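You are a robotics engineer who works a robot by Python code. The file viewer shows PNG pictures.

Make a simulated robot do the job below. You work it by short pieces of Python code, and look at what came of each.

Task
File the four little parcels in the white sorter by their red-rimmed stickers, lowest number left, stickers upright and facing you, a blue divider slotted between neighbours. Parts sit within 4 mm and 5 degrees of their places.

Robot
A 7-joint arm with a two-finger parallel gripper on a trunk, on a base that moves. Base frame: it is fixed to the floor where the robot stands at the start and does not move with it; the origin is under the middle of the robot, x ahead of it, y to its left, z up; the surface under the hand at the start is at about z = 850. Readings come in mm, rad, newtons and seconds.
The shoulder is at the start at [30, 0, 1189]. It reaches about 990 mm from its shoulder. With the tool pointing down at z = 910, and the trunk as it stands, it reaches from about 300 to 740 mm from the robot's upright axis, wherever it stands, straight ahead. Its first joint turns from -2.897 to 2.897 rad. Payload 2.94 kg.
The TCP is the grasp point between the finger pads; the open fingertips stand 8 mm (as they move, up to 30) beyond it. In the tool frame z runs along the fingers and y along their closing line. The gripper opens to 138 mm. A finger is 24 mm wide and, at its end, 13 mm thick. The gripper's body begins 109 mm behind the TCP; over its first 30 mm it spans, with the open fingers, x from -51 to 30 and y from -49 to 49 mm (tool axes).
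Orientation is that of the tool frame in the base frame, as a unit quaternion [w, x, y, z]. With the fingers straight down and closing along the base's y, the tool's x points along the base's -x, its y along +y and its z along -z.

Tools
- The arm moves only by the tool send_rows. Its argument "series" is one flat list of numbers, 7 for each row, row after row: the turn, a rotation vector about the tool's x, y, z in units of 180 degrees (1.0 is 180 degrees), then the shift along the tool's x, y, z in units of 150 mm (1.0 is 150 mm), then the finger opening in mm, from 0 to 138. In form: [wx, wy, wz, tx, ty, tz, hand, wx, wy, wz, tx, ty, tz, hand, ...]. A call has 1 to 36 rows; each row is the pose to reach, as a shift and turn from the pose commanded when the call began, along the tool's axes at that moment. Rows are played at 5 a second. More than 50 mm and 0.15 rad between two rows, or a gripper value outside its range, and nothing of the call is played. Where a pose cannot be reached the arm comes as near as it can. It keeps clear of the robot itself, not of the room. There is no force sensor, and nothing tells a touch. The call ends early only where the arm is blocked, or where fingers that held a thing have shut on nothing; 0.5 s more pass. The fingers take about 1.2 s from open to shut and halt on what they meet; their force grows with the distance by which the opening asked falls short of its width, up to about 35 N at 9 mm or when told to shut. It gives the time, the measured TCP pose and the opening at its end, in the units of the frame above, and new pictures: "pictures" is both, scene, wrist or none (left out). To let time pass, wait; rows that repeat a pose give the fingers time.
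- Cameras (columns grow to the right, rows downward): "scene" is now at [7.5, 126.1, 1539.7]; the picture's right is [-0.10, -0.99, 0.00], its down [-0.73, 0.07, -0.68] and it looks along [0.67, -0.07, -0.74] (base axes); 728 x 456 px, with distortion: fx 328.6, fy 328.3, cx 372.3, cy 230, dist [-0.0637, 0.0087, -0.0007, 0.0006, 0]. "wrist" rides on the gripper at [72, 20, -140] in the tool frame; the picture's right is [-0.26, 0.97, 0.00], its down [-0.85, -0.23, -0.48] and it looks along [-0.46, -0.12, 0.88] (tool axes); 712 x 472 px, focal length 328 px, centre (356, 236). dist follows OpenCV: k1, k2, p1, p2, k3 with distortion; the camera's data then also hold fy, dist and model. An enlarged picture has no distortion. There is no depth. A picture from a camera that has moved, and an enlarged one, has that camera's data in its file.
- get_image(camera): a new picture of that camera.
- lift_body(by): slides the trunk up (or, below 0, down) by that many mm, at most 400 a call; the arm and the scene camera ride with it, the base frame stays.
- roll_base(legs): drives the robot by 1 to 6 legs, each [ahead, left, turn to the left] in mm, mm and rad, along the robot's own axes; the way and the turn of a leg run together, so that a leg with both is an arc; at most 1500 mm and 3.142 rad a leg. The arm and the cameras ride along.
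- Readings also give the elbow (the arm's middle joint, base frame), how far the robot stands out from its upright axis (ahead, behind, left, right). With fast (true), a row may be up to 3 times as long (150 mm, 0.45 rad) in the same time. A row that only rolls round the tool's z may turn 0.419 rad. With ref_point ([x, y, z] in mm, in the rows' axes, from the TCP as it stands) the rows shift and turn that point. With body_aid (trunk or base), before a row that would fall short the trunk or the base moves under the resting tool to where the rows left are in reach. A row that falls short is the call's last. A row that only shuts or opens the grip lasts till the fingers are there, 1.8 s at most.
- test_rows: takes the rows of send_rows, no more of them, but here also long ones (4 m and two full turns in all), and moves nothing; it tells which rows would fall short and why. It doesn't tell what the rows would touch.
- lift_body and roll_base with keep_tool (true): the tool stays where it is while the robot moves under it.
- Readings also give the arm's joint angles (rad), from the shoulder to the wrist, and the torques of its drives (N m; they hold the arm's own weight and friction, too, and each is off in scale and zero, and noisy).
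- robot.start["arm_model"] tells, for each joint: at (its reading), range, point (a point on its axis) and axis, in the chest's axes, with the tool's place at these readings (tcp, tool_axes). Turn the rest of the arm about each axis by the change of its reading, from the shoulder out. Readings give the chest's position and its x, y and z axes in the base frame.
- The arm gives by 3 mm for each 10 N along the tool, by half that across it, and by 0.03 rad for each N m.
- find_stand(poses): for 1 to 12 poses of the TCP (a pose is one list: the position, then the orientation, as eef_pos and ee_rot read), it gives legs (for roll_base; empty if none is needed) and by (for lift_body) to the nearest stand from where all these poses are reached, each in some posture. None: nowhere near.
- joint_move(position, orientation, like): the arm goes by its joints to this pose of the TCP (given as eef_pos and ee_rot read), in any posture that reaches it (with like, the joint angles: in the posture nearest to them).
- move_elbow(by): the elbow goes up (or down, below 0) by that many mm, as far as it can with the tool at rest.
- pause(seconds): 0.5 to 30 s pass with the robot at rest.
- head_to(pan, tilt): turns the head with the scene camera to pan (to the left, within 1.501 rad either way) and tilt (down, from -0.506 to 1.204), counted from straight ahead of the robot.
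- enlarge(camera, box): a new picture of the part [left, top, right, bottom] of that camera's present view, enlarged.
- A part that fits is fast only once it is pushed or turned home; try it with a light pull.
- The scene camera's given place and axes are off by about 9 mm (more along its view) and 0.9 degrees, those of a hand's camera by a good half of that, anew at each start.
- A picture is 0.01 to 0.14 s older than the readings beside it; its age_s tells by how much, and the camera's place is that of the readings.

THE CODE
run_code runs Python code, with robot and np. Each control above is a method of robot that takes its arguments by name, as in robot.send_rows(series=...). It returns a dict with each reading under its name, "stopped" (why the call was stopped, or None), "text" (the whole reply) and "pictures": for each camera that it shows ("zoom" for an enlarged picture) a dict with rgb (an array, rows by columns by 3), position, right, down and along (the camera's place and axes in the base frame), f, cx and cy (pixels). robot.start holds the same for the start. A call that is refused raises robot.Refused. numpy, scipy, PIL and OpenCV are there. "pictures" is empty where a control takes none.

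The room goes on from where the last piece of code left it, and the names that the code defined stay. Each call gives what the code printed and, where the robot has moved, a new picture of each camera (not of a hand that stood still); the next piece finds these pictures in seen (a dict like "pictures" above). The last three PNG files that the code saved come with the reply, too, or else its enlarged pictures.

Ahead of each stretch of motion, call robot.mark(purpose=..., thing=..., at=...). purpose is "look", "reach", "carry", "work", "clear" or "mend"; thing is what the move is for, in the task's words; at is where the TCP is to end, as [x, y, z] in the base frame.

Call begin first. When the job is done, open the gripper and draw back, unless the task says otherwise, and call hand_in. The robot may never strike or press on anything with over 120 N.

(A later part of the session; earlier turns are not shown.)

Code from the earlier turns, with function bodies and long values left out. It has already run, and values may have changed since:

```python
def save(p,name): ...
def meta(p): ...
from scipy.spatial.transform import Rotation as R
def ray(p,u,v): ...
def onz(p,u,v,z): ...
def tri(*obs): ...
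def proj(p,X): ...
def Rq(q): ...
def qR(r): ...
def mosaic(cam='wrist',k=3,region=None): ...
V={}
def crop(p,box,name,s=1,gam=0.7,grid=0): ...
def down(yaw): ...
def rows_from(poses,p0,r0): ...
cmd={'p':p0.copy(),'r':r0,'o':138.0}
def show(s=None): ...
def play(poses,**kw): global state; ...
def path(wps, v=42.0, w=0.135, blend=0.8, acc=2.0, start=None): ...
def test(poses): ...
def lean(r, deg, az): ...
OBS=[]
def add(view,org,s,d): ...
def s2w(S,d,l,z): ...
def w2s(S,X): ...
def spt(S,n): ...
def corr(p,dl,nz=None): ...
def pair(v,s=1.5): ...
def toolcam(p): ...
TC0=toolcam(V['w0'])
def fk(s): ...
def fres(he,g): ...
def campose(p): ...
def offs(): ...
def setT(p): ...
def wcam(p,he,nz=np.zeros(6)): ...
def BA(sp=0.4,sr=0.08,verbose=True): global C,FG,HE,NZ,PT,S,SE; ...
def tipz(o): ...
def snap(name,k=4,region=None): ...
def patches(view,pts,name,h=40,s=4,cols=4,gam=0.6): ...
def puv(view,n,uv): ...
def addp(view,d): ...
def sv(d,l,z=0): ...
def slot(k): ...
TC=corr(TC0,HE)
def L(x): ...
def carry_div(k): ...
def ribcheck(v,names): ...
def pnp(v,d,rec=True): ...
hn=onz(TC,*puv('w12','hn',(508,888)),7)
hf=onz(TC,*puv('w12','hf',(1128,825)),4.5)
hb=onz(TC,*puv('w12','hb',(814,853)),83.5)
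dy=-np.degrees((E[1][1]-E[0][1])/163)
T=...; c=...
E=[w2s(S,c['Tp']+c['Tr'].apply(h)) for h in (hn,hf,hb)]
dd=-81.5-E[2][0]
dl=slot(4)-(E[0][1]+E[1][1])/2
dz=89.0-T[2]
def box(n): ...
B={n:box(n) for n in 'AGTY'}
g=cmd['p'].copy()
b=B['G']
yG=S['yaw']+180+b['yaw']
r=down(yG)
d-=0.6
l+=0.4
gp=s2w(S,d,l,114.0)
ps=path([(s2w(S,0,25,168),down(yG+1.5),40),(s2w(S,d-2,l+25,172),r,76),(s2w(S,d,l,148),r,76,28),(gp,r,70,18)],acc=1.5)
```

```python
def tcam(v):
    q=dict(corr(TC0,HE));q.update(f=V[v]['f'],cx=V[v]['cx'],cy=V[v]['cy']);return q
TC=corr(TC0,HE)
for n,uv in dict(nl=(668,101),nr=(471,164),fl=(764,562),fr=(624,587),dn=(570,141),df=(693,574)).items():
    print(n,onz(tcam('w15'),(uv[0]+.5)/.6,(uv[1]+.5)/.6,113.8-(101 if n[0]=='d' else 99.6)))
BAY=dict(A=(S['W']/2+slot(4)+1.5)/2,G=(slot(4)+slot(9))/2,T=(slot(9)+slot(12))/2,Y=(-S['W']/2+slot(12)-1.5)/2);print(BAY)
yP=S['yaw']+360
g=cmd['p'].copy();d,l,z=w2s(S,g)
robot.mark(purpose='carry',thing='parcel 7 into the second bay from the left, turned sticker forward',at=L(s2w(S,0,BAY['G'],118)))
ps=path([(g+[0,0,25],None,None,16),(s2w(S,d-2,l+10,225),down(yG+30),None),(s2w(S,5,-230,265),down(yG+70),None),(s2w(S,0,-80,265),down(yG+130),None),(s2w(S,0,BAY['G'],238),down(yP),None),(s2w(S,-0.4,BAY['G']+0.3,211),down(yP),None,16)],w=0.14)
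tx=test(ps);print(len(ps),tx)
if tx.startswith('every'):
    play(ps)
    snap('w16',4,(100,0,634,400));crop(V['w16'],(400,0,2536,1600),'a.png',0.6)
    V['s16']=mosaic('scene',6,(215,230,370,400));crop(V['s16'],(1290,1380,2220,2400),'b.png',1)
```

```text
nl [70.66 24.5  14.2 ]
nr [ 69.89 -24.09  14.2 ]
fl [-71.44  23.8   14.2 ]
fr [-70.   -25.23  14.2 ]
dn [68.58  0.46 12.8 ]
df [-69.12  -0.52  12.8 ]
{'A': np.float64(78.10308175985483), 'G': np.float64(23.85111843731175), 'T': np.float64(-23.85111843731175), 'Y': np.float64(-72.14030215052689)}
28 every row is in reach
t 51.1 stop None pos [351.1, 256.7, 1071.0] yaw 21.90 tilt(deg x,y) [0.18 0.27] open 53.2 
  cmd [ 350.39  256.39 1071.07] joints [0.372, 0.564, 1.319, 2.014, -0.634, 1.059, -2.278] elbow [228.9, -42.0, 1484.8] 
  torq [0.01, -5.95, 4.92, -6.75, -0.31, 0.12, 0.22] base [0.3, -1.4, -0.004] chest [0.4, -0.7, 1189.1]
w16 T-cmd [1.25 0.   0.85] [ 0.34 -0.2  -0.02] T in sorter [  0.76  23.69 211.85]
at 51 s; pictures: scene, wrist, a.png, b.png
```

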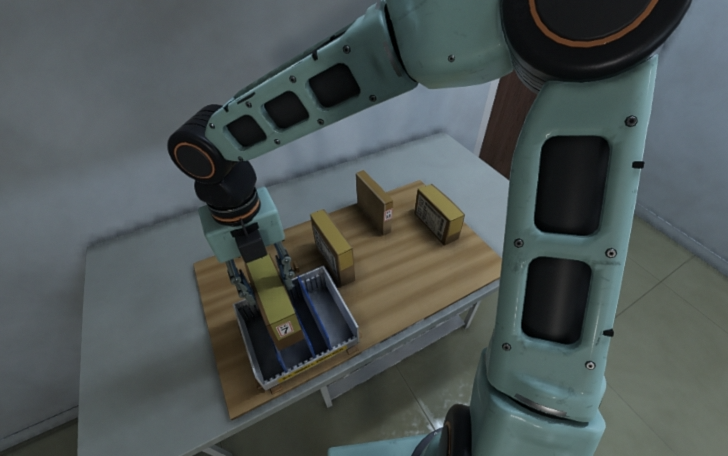

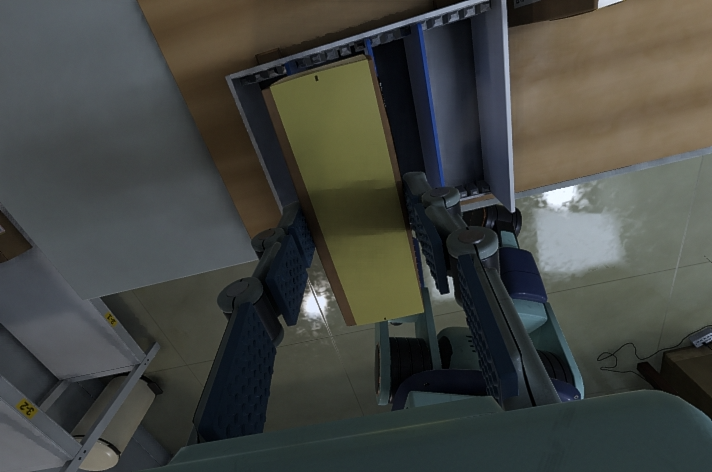

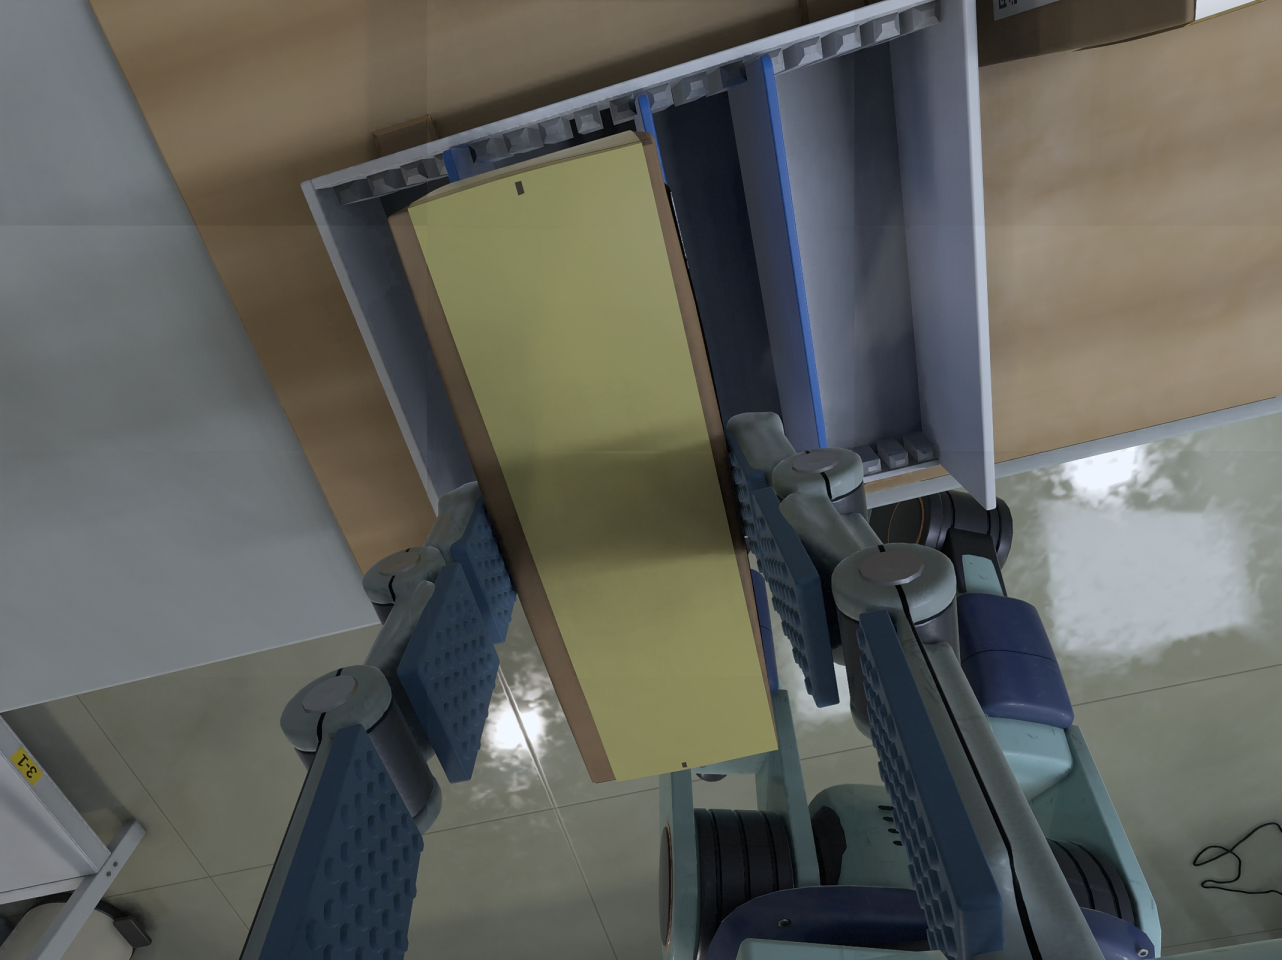

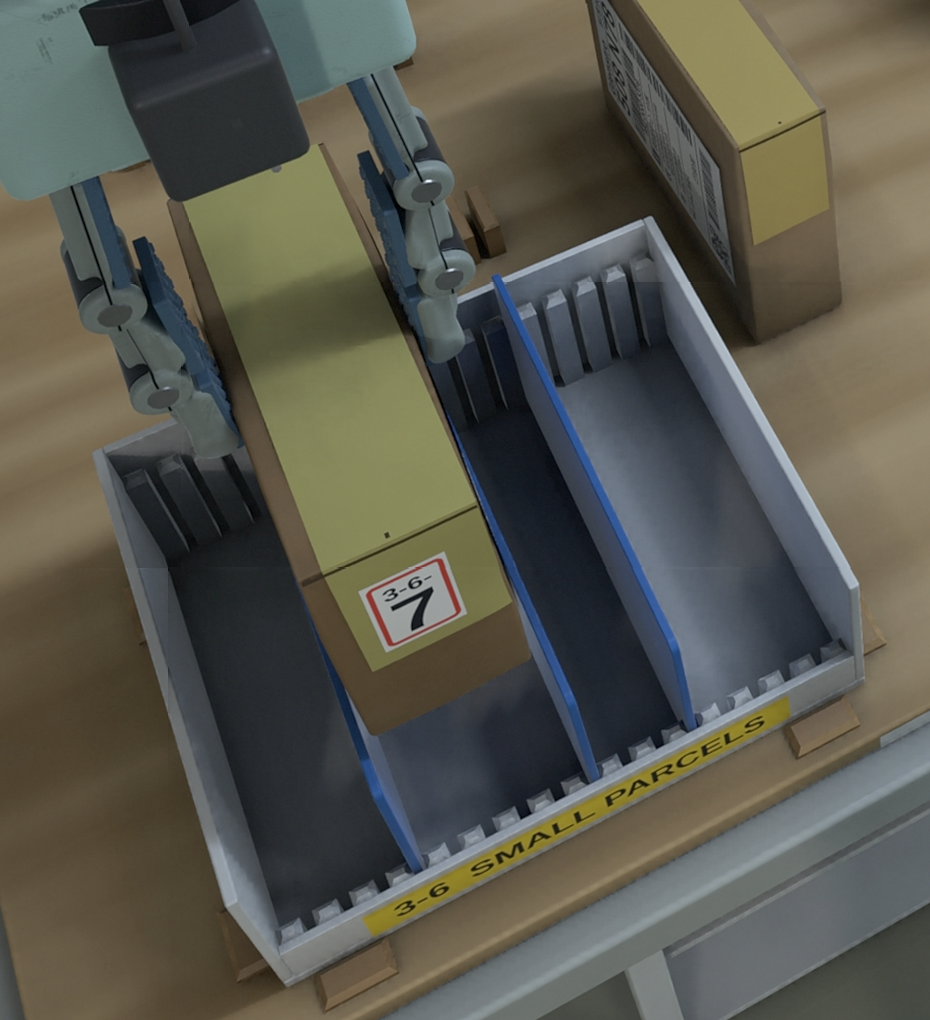

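```python
pts={n:spt(S,n) for n in 'S_bt1 S_bt2 S_bt5 S_bt7 S_bt10 S_bt13 S_bt15 S_ft15 S_ft16'.split()}
for k in (4,9,12): pts['dv%d'%k]=s2w(S,79,slot(k),86)
patches('w16',pts,'a.png')
def scenecheck(v,names,extra):
    C[v]=corr(V[v],SE);pts={n:spt(S,n) for n in names.split()};pts.update(extra);patches(v,pts,'b.png',h=25,s=6)
c=C['w16']
ex={n:c['Tp']+c['Tr'].apply(x) for n,x in dict(tl=[-70,-25.2,14.2],tr=[-71.4,23.8,14.2],bl=[-70,-24.5,113.8],br=[-71,24.5,113.8]).items()}
scenecheck('s16','S_ft1 S_ft5 S_ft7 S_ft14 S_bt1 S_bt15 S_FRt S_FLt',ex)
```

```text
at 51 s; pictures: a.png, b.png
```

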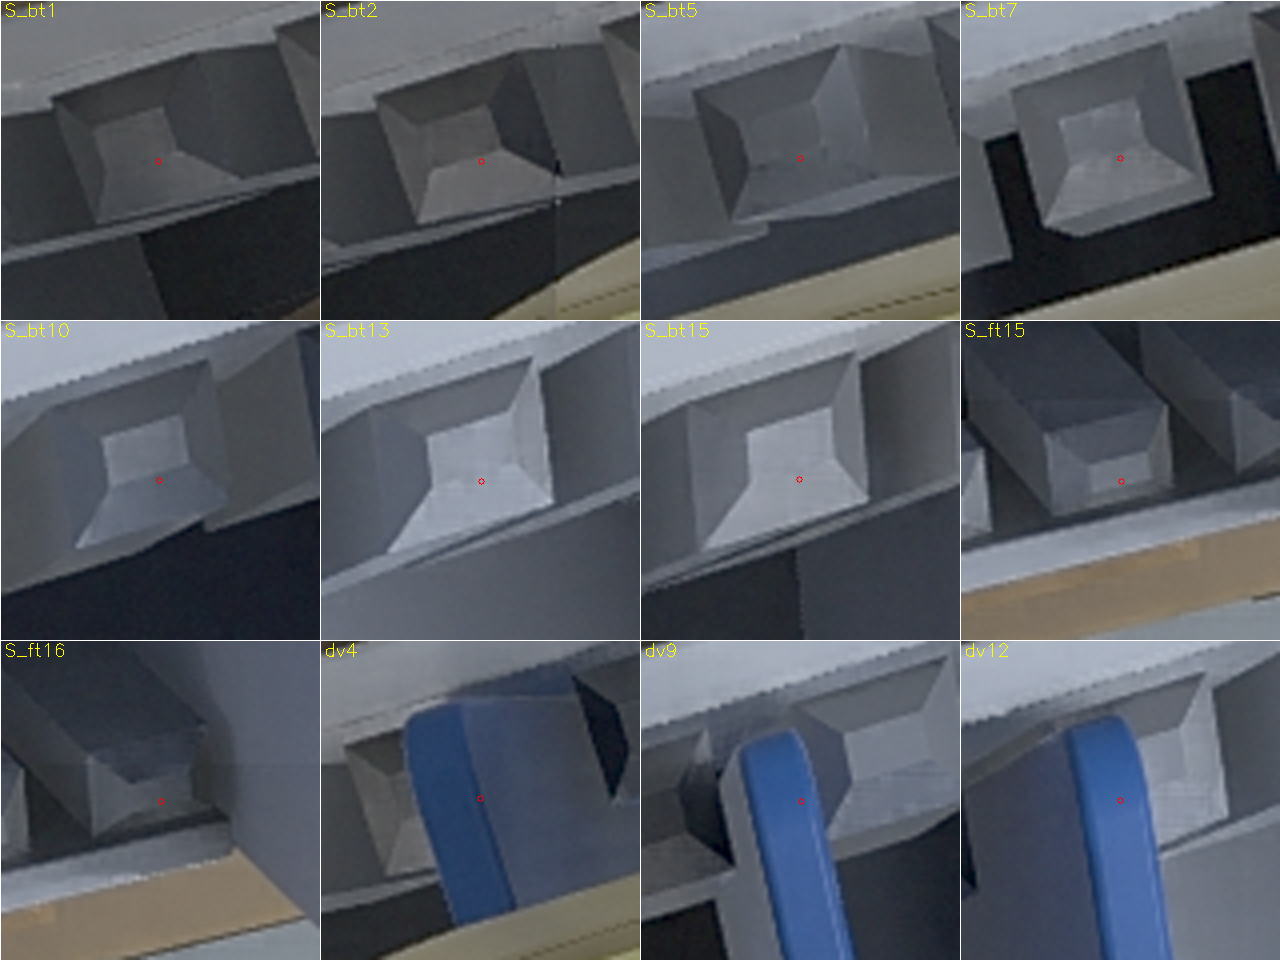

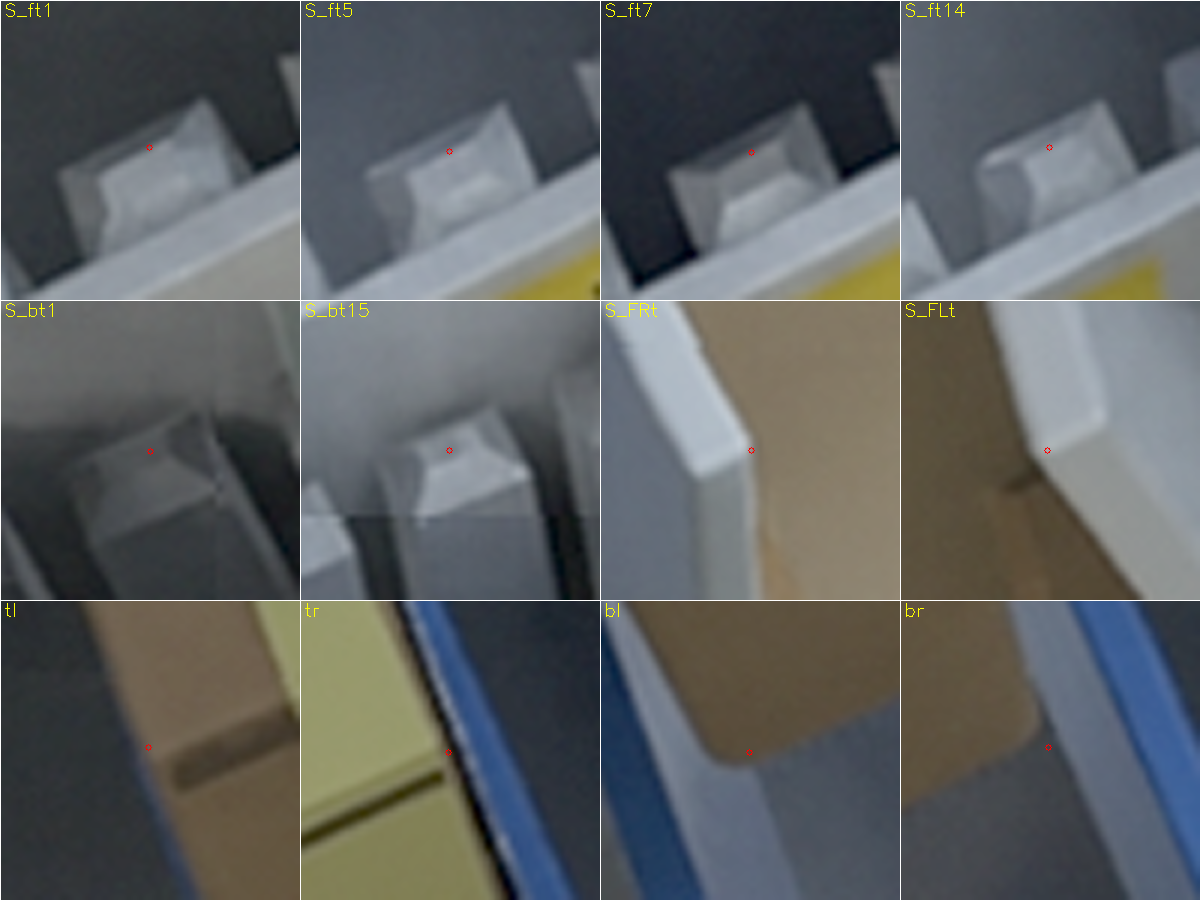

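```python
c,T=pnp('w16',dict(S_bt1=(135,138),S_bt2=(457,138),S_bt5=(781,135),S_bt7=(1102,132),S_bt10=(146,450),S_bt13=(471,450),S_bt15=(791,446),S_ft15=(1120,473),S_ft16=(160,793)))
dv={k:w2s(S,onz(c,*puv('w16','dv%d'%k,uv),S['z0']+86.3)) for k,uv in {4:(474,880),9:(806,900),12:(1128,900)}.items()};print(dv)
bot=w2s(S,c['Tp']+c['Tr'].apply([-.2,-.25,90]));print(bot)
dd=-bot[0];dl=(dv[4][1]+dv[9][1])/2*.5+BAY['G']*.5-bot[1];dz=113.8+3.6-T[2];print(dd,dl,dz)
g=cmd['p'].copy()
play(path([(g+sv(dd,dl,-6),None,None,8),(g+sv(dd,dl,-30),None,None,10),(g+sv(dd,dl,dz+12),None,None,16),(g+sv(dd,dl,dz),None,None,8)],acc=1))
snap('w17',4,(100,0,634,400));crop(V['w17'],(400,0,2536,1600),'a.png',0.6)
V['s17']=mosaic('scene',6,(215,250,370,400));crop(V['s17'],(1290,1500,2220,2400),'b.png',1);
```

```text
nz [-0.96 -0.93 -1.05  0.02 -0.   -0.02] rms 0.5116960379400525 TCP [ -0.48  23.18 210.8 ] rot [ -0.5   -0.4  179.95] cmd [ -0.4   24.15 211.  ]
{4: array([74.71, 54.34, 86.3 ]), 9: array([74.02, -5.73, 86.3 ]), 12: array([ 74.03, -41.73,  86.3 ])}
[ -0.18  23.84 120.8 ]
0.1759698307423401 0.2430057353348083 -93.39825357776259
t 53.3 stop None pos [351.8, 256.9, 978.7] yaw 21.79 tilt(deg x,y) [-0.02  0.11] open 53.2 
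  cmd [350.46 256.68 977.67] joints [0.199, 0.695, 1.093, 2.086, -0.824, 0.881, -2.142] elbow [273.6, -18.1, 1452.4] 
  torq [0.04, -6.92, 4.48, -3.78, -0.02, 0.22, 0.12] base [0.3, -1.4, -0.004] chest [0.2, -0.8, 1189.1]
w17 T-cmd [1.7  0.74 1.44] [ 0.14  0.04 -0.01] T in sorter [  1.63  24.45 119.04]
at 53 s; pictures: scene, wrist, a.png, b.png
```

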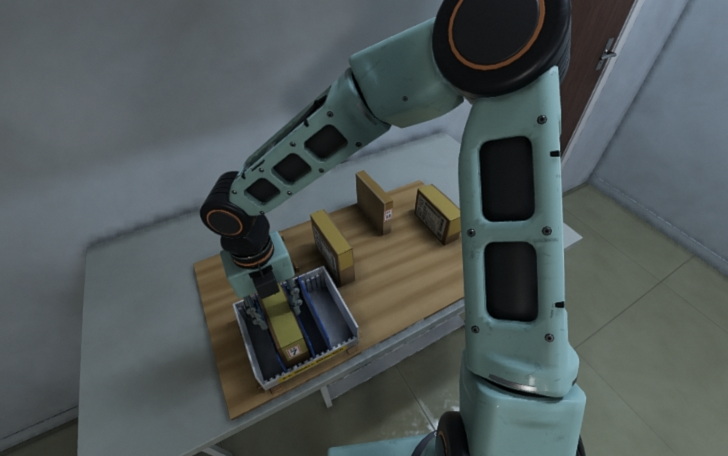

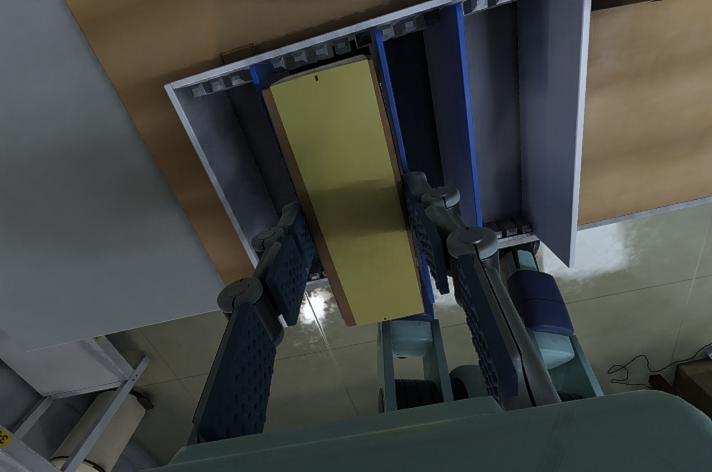

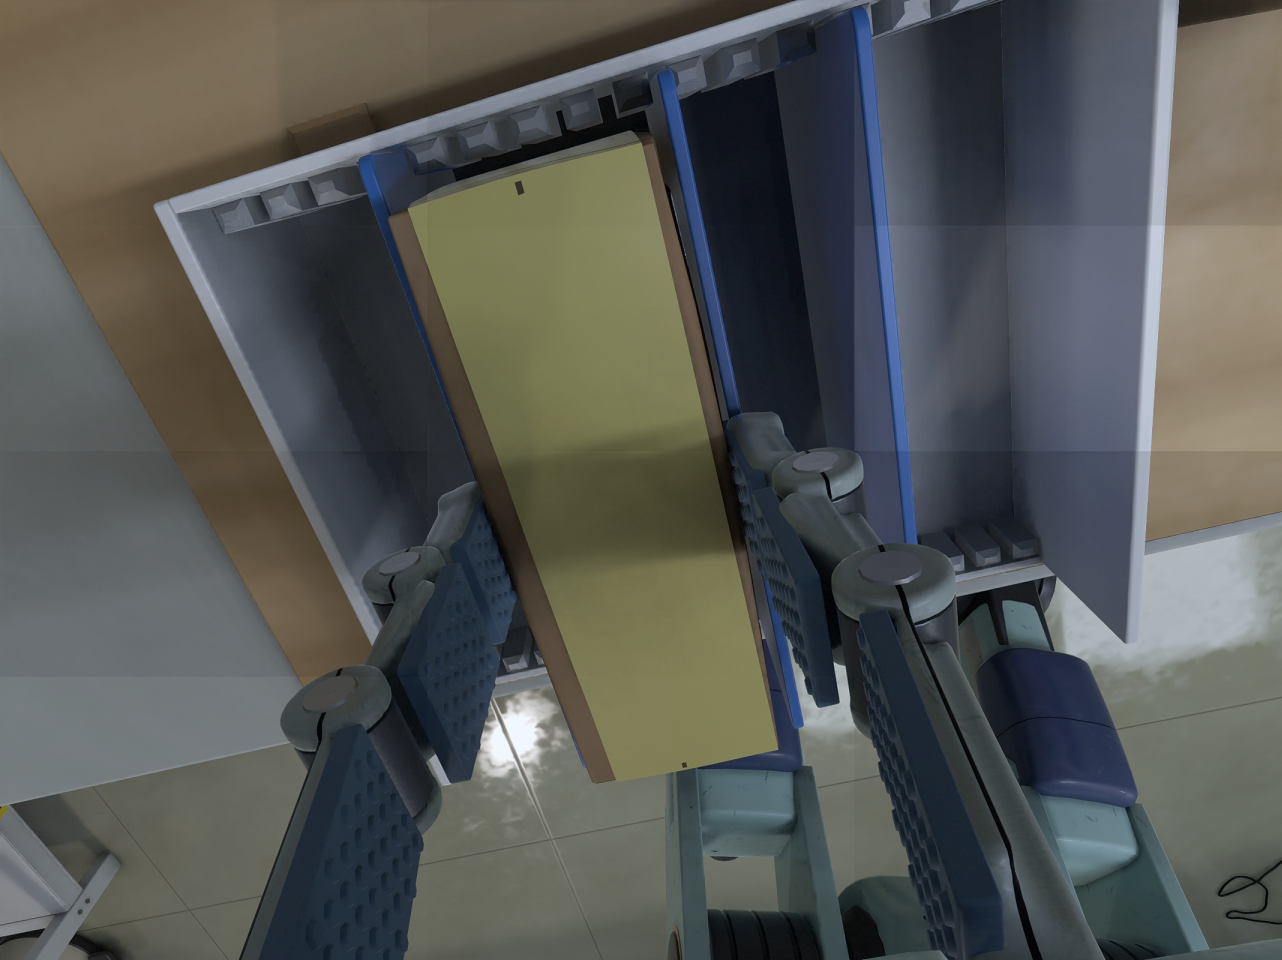

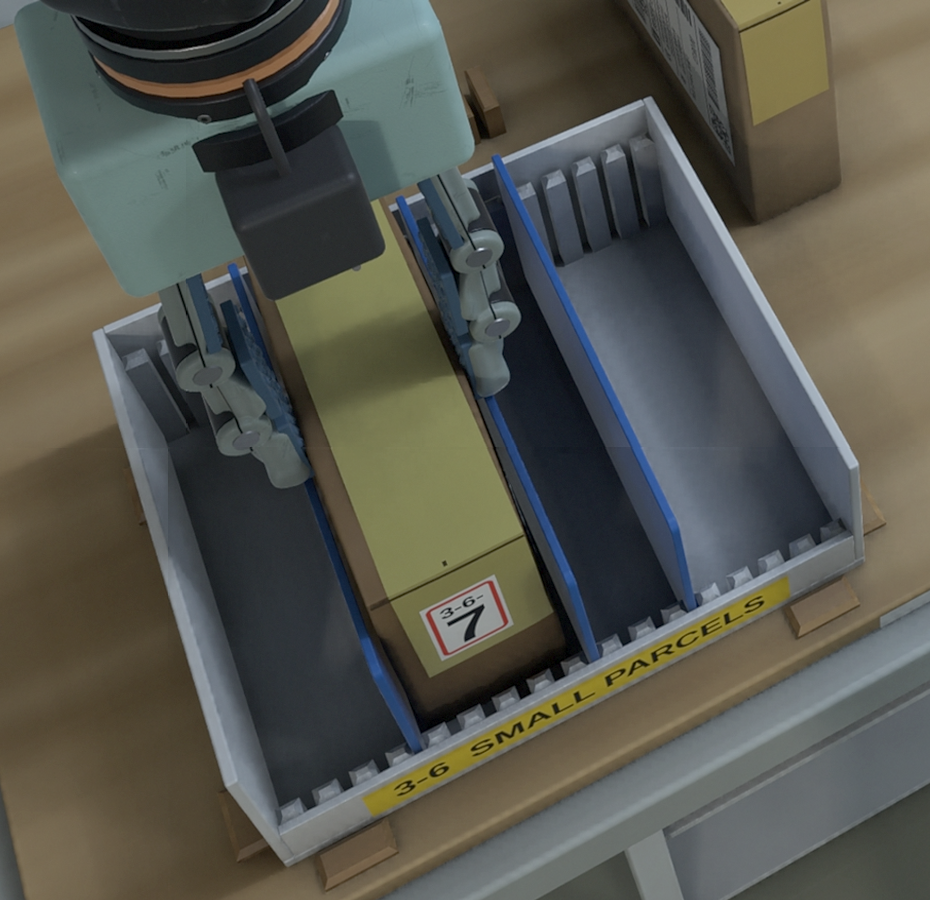

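```python
def release(thing,o,up=36):
    g=cmd['p'].copy();robot.mark(purpose='clear',thing=thing,at=L(g+[0,0,up]))
    play([(g+[0,0,1],cmd['r'],o)]*2+path([(g+[0,0,up],None,o,22)],acc=1,start=(g+[0,0,1],cmd['r'],o)))
release('parcel 7',70)
b=B['Y'];yY=S['yaw']+180+b['yaw'];r=down(yY);d,l=b['c'][:2];d-=0.3;l+=0.3
gp=s2w(S,d,l,113.4)
robot.mark(purpose='reach',thing='parcel 21',at=L(gp))
ps=path([(s2w(S,5,-20,190),down(yP-20),78),(s2w(S,55,-240,198),down(yP-92),78),(s2w(S,d-6,l+25,182),down(yY+10),78),(s2w(S,d,l,148),r,78,28),(gp,r,70,18)],acc=1.5,w=0.14)
tx=test(ps);print(len(ps),tx)
if tx.startswith('every'):
    play(ps+[(gp,r,38)])
    snap('w18',3);crop(V['w18'],(0,0,2136,1416),'a.png',0.6);
```

```text
t 54.8 stop None pos [351.1, 256.2, 1013.3] yaw 21.79 tilt(deg x,y) [-0.11 -0.02] open 69.7 
  cmd [ 350.46  256.68 1013.67] joints [0.264, 0.641, 1.176, 2.066, -0.742, 0.948, -2.203] elbow [256.7, -27.9, 1469.3] 
  torq [0.72, -6.96, 5.21, -5.17, -0.15, 0.15, 0.16] base [0.3, -1.4, -0.004] chest [0.3, -0.8, 1189.0]
27 every row is in reach
t 61.2 stop None pos [640.6, -144.8, 973.7] yaw -157.74 tilt(deg x,y) [0.2  0.16] open 53.0 
  cmd [ 638.93 -145.81  973.47] joints [0.429, 0.929, 0.356, 1.176, -0.318, 1.086, -0.447] elbow [318.0, -113.7, 1378.7] 
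  torq [0.43, -14.28, 1.77, -6.95, -0.34, 0.15, 0.25] base [0.3, -1.4, -0.004] chest [0.3, -0.8, 1189.2]
w18 T-cmd [1.29 0.22 0.39] [ 0.09 -0.19  0.11] T in sorter [ 118.97 -456.83  113.79]
at 61 s; pictures: scene, wrist, a.png
```

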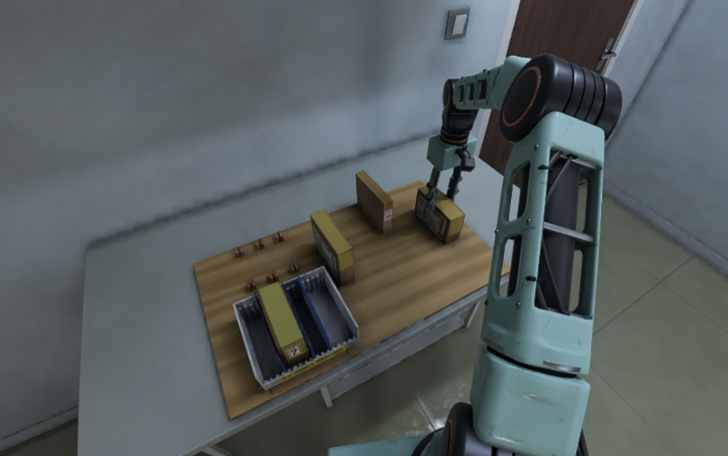

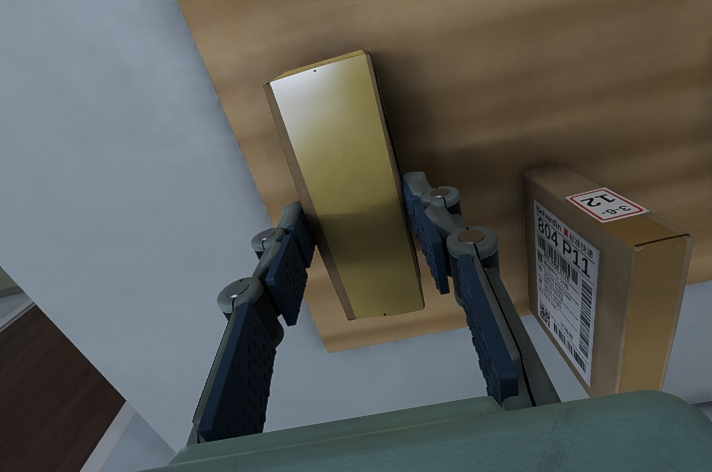

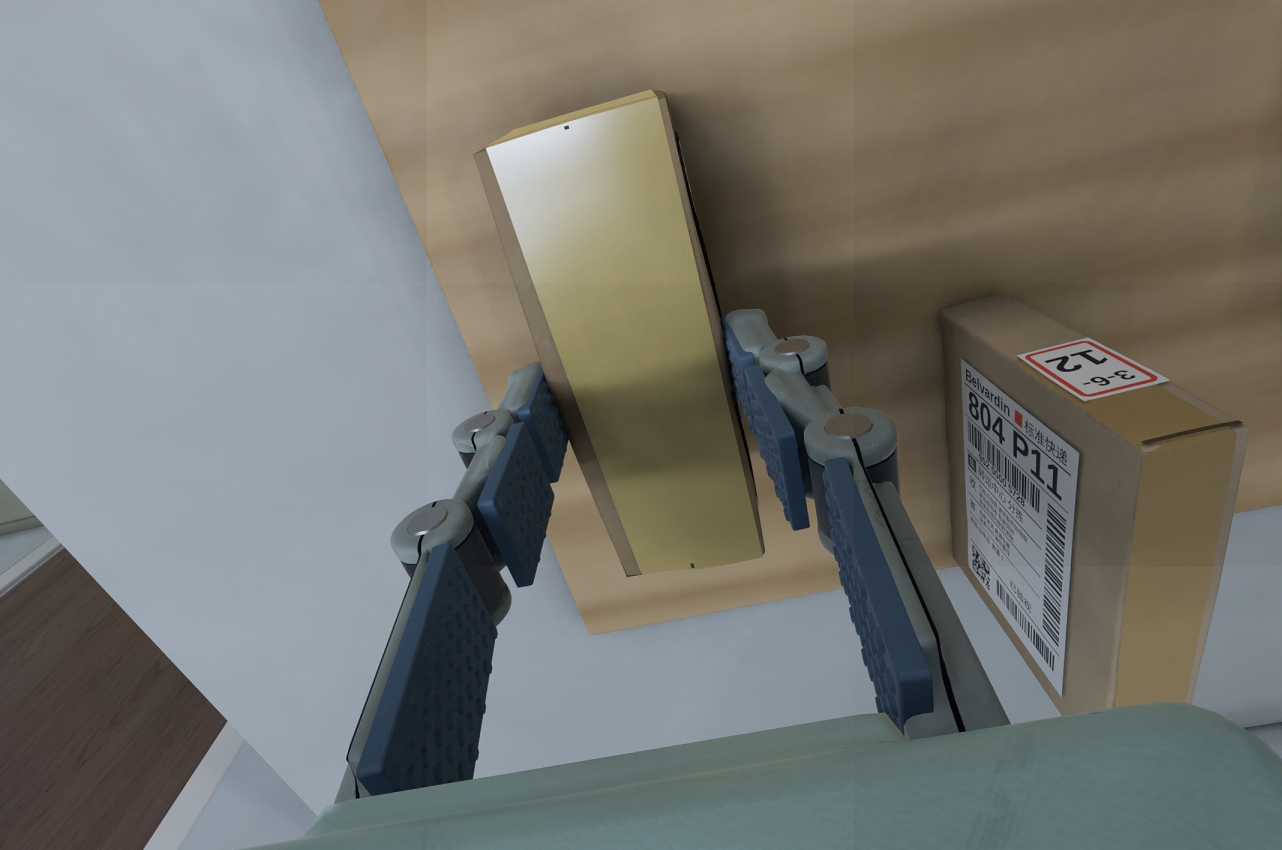

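```python
q={n:onz(tcam('w18'),(uv[0]+.5)/.6,(uv[1]+.5)/.6,113.6-(97 if n[0]=='d' else 95.5)) for n,uv in dict(nl=(665,92),nr=(473,154),fl=(765,554),fr=(626,577),dn=(566,128),df=(693,565)).items()};print(q)
off=np.mean([q[k] for k in ('nl','nr','fl','fr')],0);print(off)
g=cmd['p'].copy();d,l,z=w2s(S,g)
robot.mark(purpose='carry',thing='parcel 21 into the right-hand bay, turned sticker forward',at=L(s2w(S,-off[0],BAY['Y'],118)))
ps=path([(g+[0,0,25],None,None,16),(s2w(S,d-15,l+8,235),down(yY+32),None),(s2w(S,60,-370,265),down(yY+72),None),(s2w(S,8,-170,267),down(yY+135),None),(s2w(S,-off[0],BAY['Y'],250),down(yP),None),(s2w(S,-off[0],BAY['Y']+0.3,211),down(yP),None,18)],w=0.14)
tx=test(ps);print(len(ps),tx)
if tx.startswith('every'):
    play(ps)
    snap('w19',4,(0,0,534,354));crop(V['w19'],(0,0,2136,1416),'c.png',0.5)
    V['s19']=mosaic('scene',6,(225,200,400,400))
    pts={n:spt(S,n) for n in 'S_bt2 S_bt6 S_bt10 S_bt13 S_bt14 S_bt15 S_bt16 S_BRt S_BLt S_ft10 S_ft11'.split()}
    pts['dv12']=s2w(S,79,slot(12),86)
    patches('w19',pts,'a.png')
    c=C['w19']
    ex={n:c['Tp']+c['Tr'].apply(x) for n,x in dict(tl=q['fr'],tr=q['fl'],bl=[q['fr'][0],-24.5,113.6],br=[q['fl'][0],24.5,113.6]).items()}
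    scenecheck('s19','S_ft1 S_ft10 S_ft13 S_ft15 S_bt1 S_BLt S_FRt S_FLt',ex)
```

```text
{'nl': array([72.59, 24.43, 18.1 ]), 'nr': array([ 71.79, -23.81,  18.1 ]), 'fl': array([-71.59,  24.87,  18.1 ]), 'fr': array([-69.22, -24.35,  18.1 ]), 'dn': array([71.38, -0.02, 16.6 ]), 'df': array([-68.62,  -0.09,  16.6 ])}
[ 0.89  0.28 18.1 ]
29 every row is in reach
t 67.5 stop None pos [386.2, 167.9, 1071.4] yaw 21.79 tilt(deg x,y) [0.07 0.25] open 53.0 
  cmd [ 385.67  167.11 1071.07] joints [0.62, 0.452, 1.269, 2.066, -0.517, 0.993, -2.606] elbow [185.1, -69.9, 1504.8] 
  torq [1.17, -5.61, 4.22, -6.66, -0.19, 0.11, 0.18] base [0.3, -1.4, -0.004] chest [0.3, -0.7, 1189.1]
w19 T-cmd [0.97 0.5  0.35] [ 0.31 -0.06 -0.03] T in sorter [  0.2  -71.74 211.35]
at 67 s; pictures: scene, wrist, c.png, a.png, b.png
```

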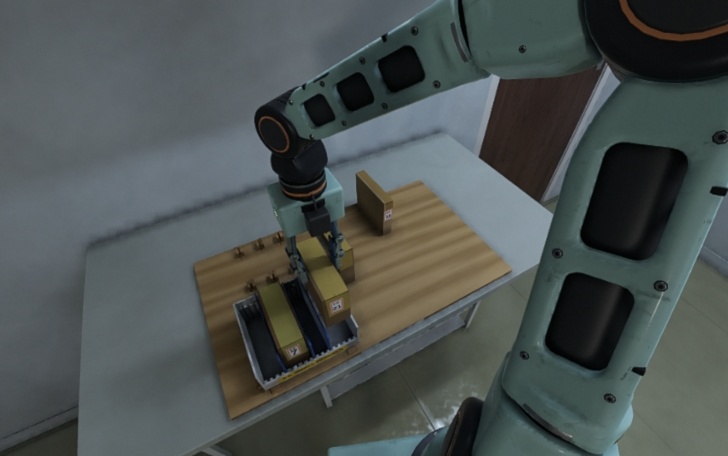

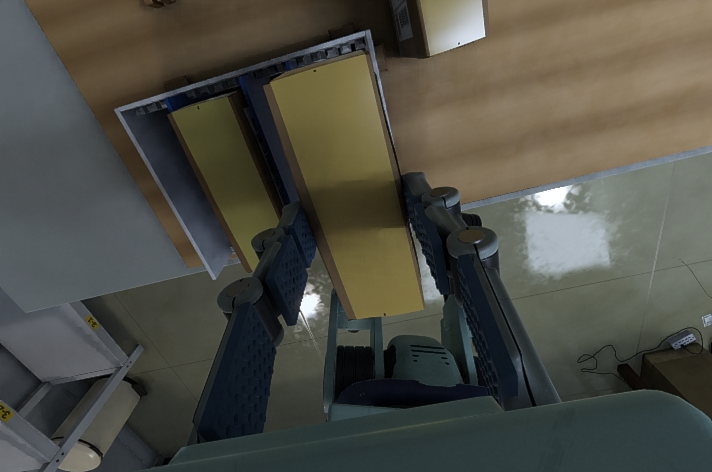

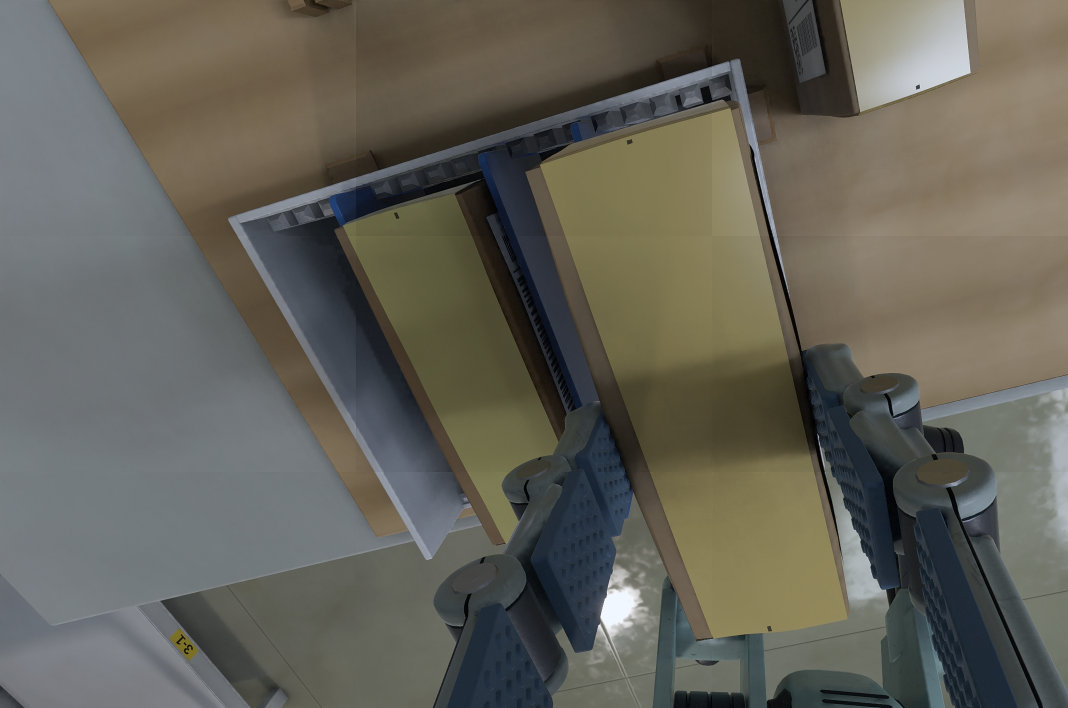

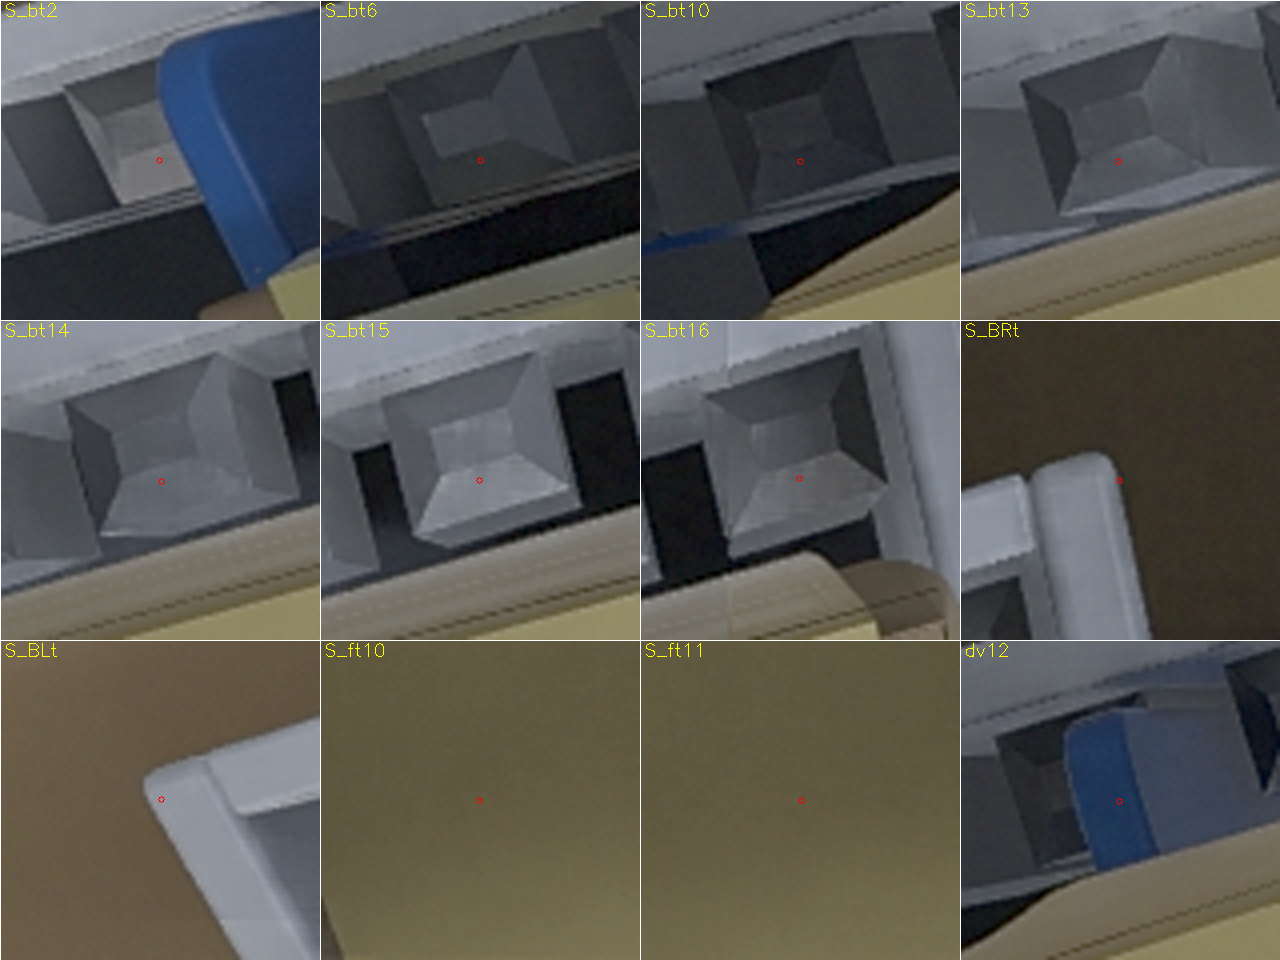

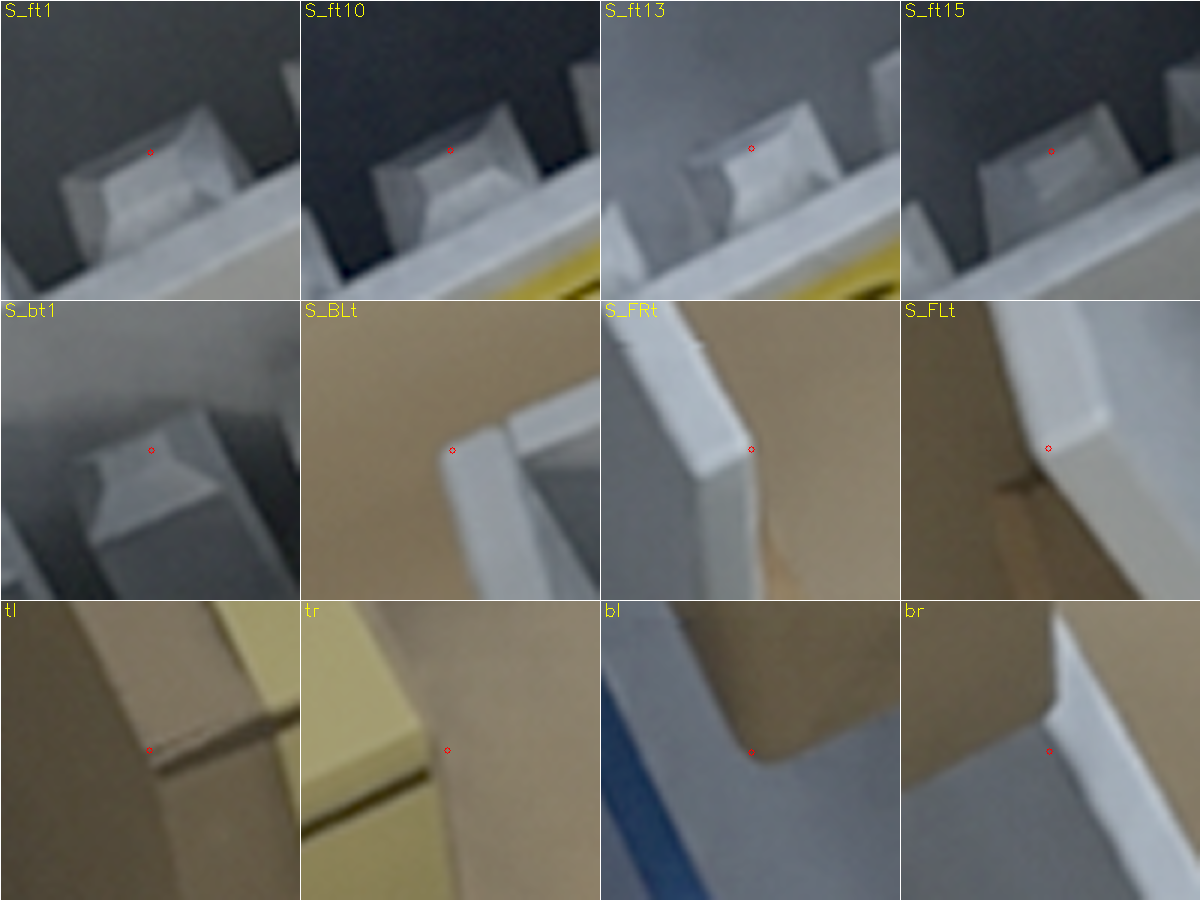

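```python
c,T=pnp('w19',dict(S_bt6=(463,126),S_bt10=(789,124),S_bt13=(1112,122),S_bt14=(152,443),S_bt15=(473,442),S_bt16=(793,440),S_BRt=(1113,452),S_BLt=(140,781)),rec=False)
dv=w2s(S,onz(c,*puv('w19','dv12',(1120,840)),S['z0']+86.3));wl=w2s(S,onz(c,*puv('w19','S_BRt',(1055,600)),S['z0']+S['H']));print(dv,wl)
bot=w2s(S,c['Tp']+c['Tr'].apply([1.1,0.1,90]));print(bot)
dd=-bot[0]-0.3;dl=BAY['Y']-bot[1]-0.1;dz=113.6+3.6-T[2];print(dd,dl,dz)
def lower(dd,dl,dz):
    g=cmd['p'].copy()
    play(path([(g+sv(dd,dl,-6),None,None,8),(g+sv(dd,dl,-30),None,None,10),(g+sv(dd,dl,dz+12),None,None,16),(g+sv(dd,dl,dz),None,None,8)],acc=1))
lower(dd,dl,dz)
snap('w20',3,(0,0,474,472));crop(V['w20'],(0,0,1422,1200),'a.png',0.7)
V['s20']=mosaic('scene',6,(215,250,380,400));crop(V['s20'],(1290,1500,2280,2400),'b.png',1);
```

```text
nz [-1.19 -0.22 -0.26 -0.07  0.1  -0.05] rms 1.0338762318111447 TCP [ -0.98 -71.5  211.08] rot [ -0.08  -0.37 179.92] cmd [ -0.89 -71.84 211.  ]
[ 76.09 -41.27  86.3 ] [  80.49 -100.25   74.87]
[  0.2  -71.23 121.09]
-0.49816473674217565 -1.0090012154859154 -93.88393666258827
t 69.4 stop None pos [386.6, 164.9, 978.6] yaw 21.79 tilt(deg x,y) [-0.16  0.2 ] open 53.0 
  cmd [385.58 165.99 977.18] joints [0.421, 0.604, 1.03, 2.147, -0.735, 0.803, -2.442] elbow [243.0, -64.4, 1473.0] 
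  torq [-0.19, -6.59, 3.7, -4.02, -0.08, 0.14, 0.14] base [0.3, -1.4, -0.004] chest [0.2, -0.8, 1189.2]
w20 T-cmd [ 1.59 -0.42  1.49] [ 0.24  0.2  -0.  ] T in sorter [ -0.07 -73.83 118.61]
at 69 s; pictures: scene, wrist, a.png, b.png
```

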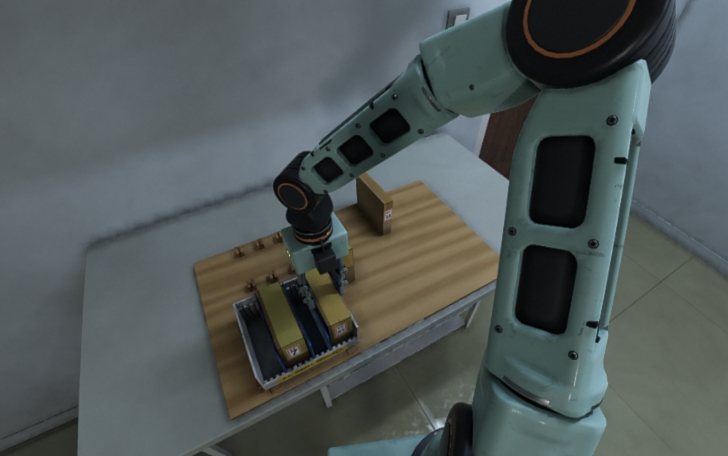

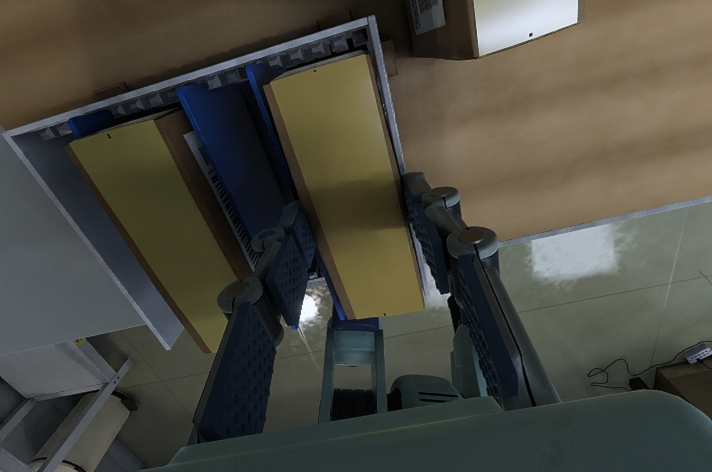

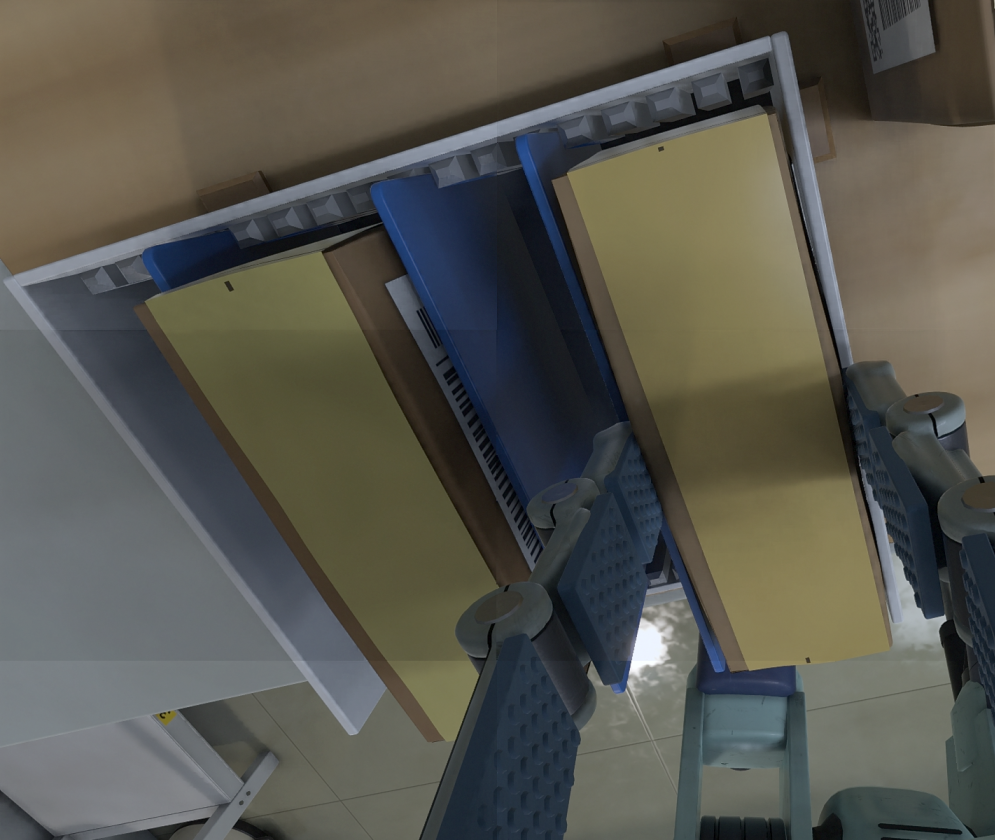

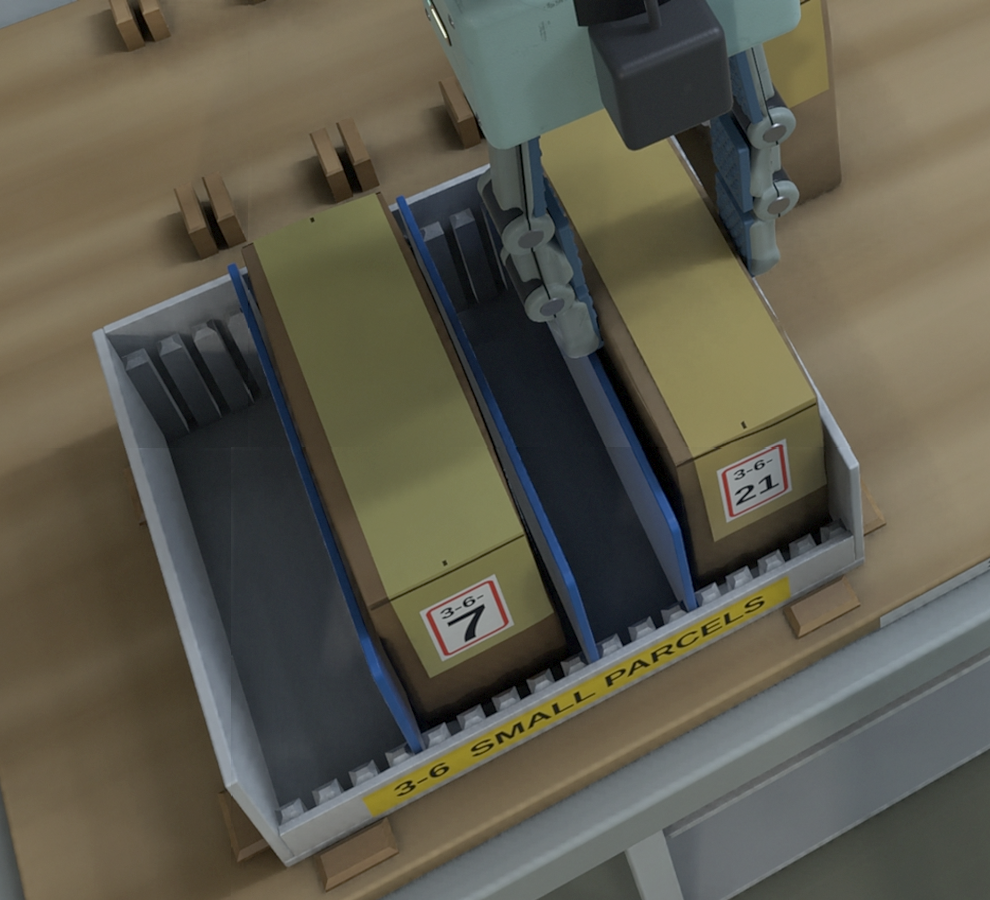

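```python
release('parcel 21',70)
b=B['T'];yT=S['yaw']+180+b['yaw'];r=down(yT);d,l=b['c'][:2];d-=0.8;l+=0.3
gp=s2w(S,d,l,134.8)
robot.mark(purpose='reach',thing='parcel 12',at=L(gp))
ps=path([(s2w(S,15,-90,195),down(yP-22),64),(s2w(S,115,-195,205),down(yP-92),60),(s2w(S,d-12,l+12,198),down(yT+10),56),(s2w(S,d,l,170),r,56,28),(gp,r,48,18)],acc=1.5,w=0.14)
tx=test(ps);print(len(ps),tx)
if tx.startswith('every'):
    play(ps+[(gp,r,15)])
    snap('w21',4,(178,0,534,354));crop(V['w21'],(1000,50,1900,1416),'a.png',1);
```

```text
t 70.8 stop None pos [385.3, 166.4, 1012.6] yaw 21.79 tilt(deg x,y) [0.2  0.16] open 70.0 
  cmd [ 385.58  165.99 1013.18] joints [0.494, 0.538, 1.121, 2.133, -0.651, 0.862, -2.503] elbow [217.5, -64.3, 1488.3] 
  torq [0.39, -6.11, 4.06, -5.56, -0.2, 0.18, 0.14] base [0.3, -1.4, -0.004] chest [0.3, -0.8, 1189.1]
26 every row is in reach
t 77.0 stop None pos [691.3, 27.9, 994.4] yaw -155.76 tilt(deg x,y) [-0.11 -0.02] open 29.4 
  cmd [691.58  26.97 994.87] joints [0.079, 1.016, 0.278, 0.918, -0.25, 1.237, -0.269] elbow [353.1, -14.2, 1348.3] 
  torq [0.54, -15.26, 1.32, -7.33, -0.23, 0.08, 0.18] base [0.3, -1.4, -0.004] chest [0.3, -0.8, 1189.1]
w21 T-cmd [-0.27  0.36 -0.16] [-0.01  0.11  0.  ] T in sorter [ 230.75 -315.35  134.64]
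at 77 s; pictures: scene, wrist, a.png
```

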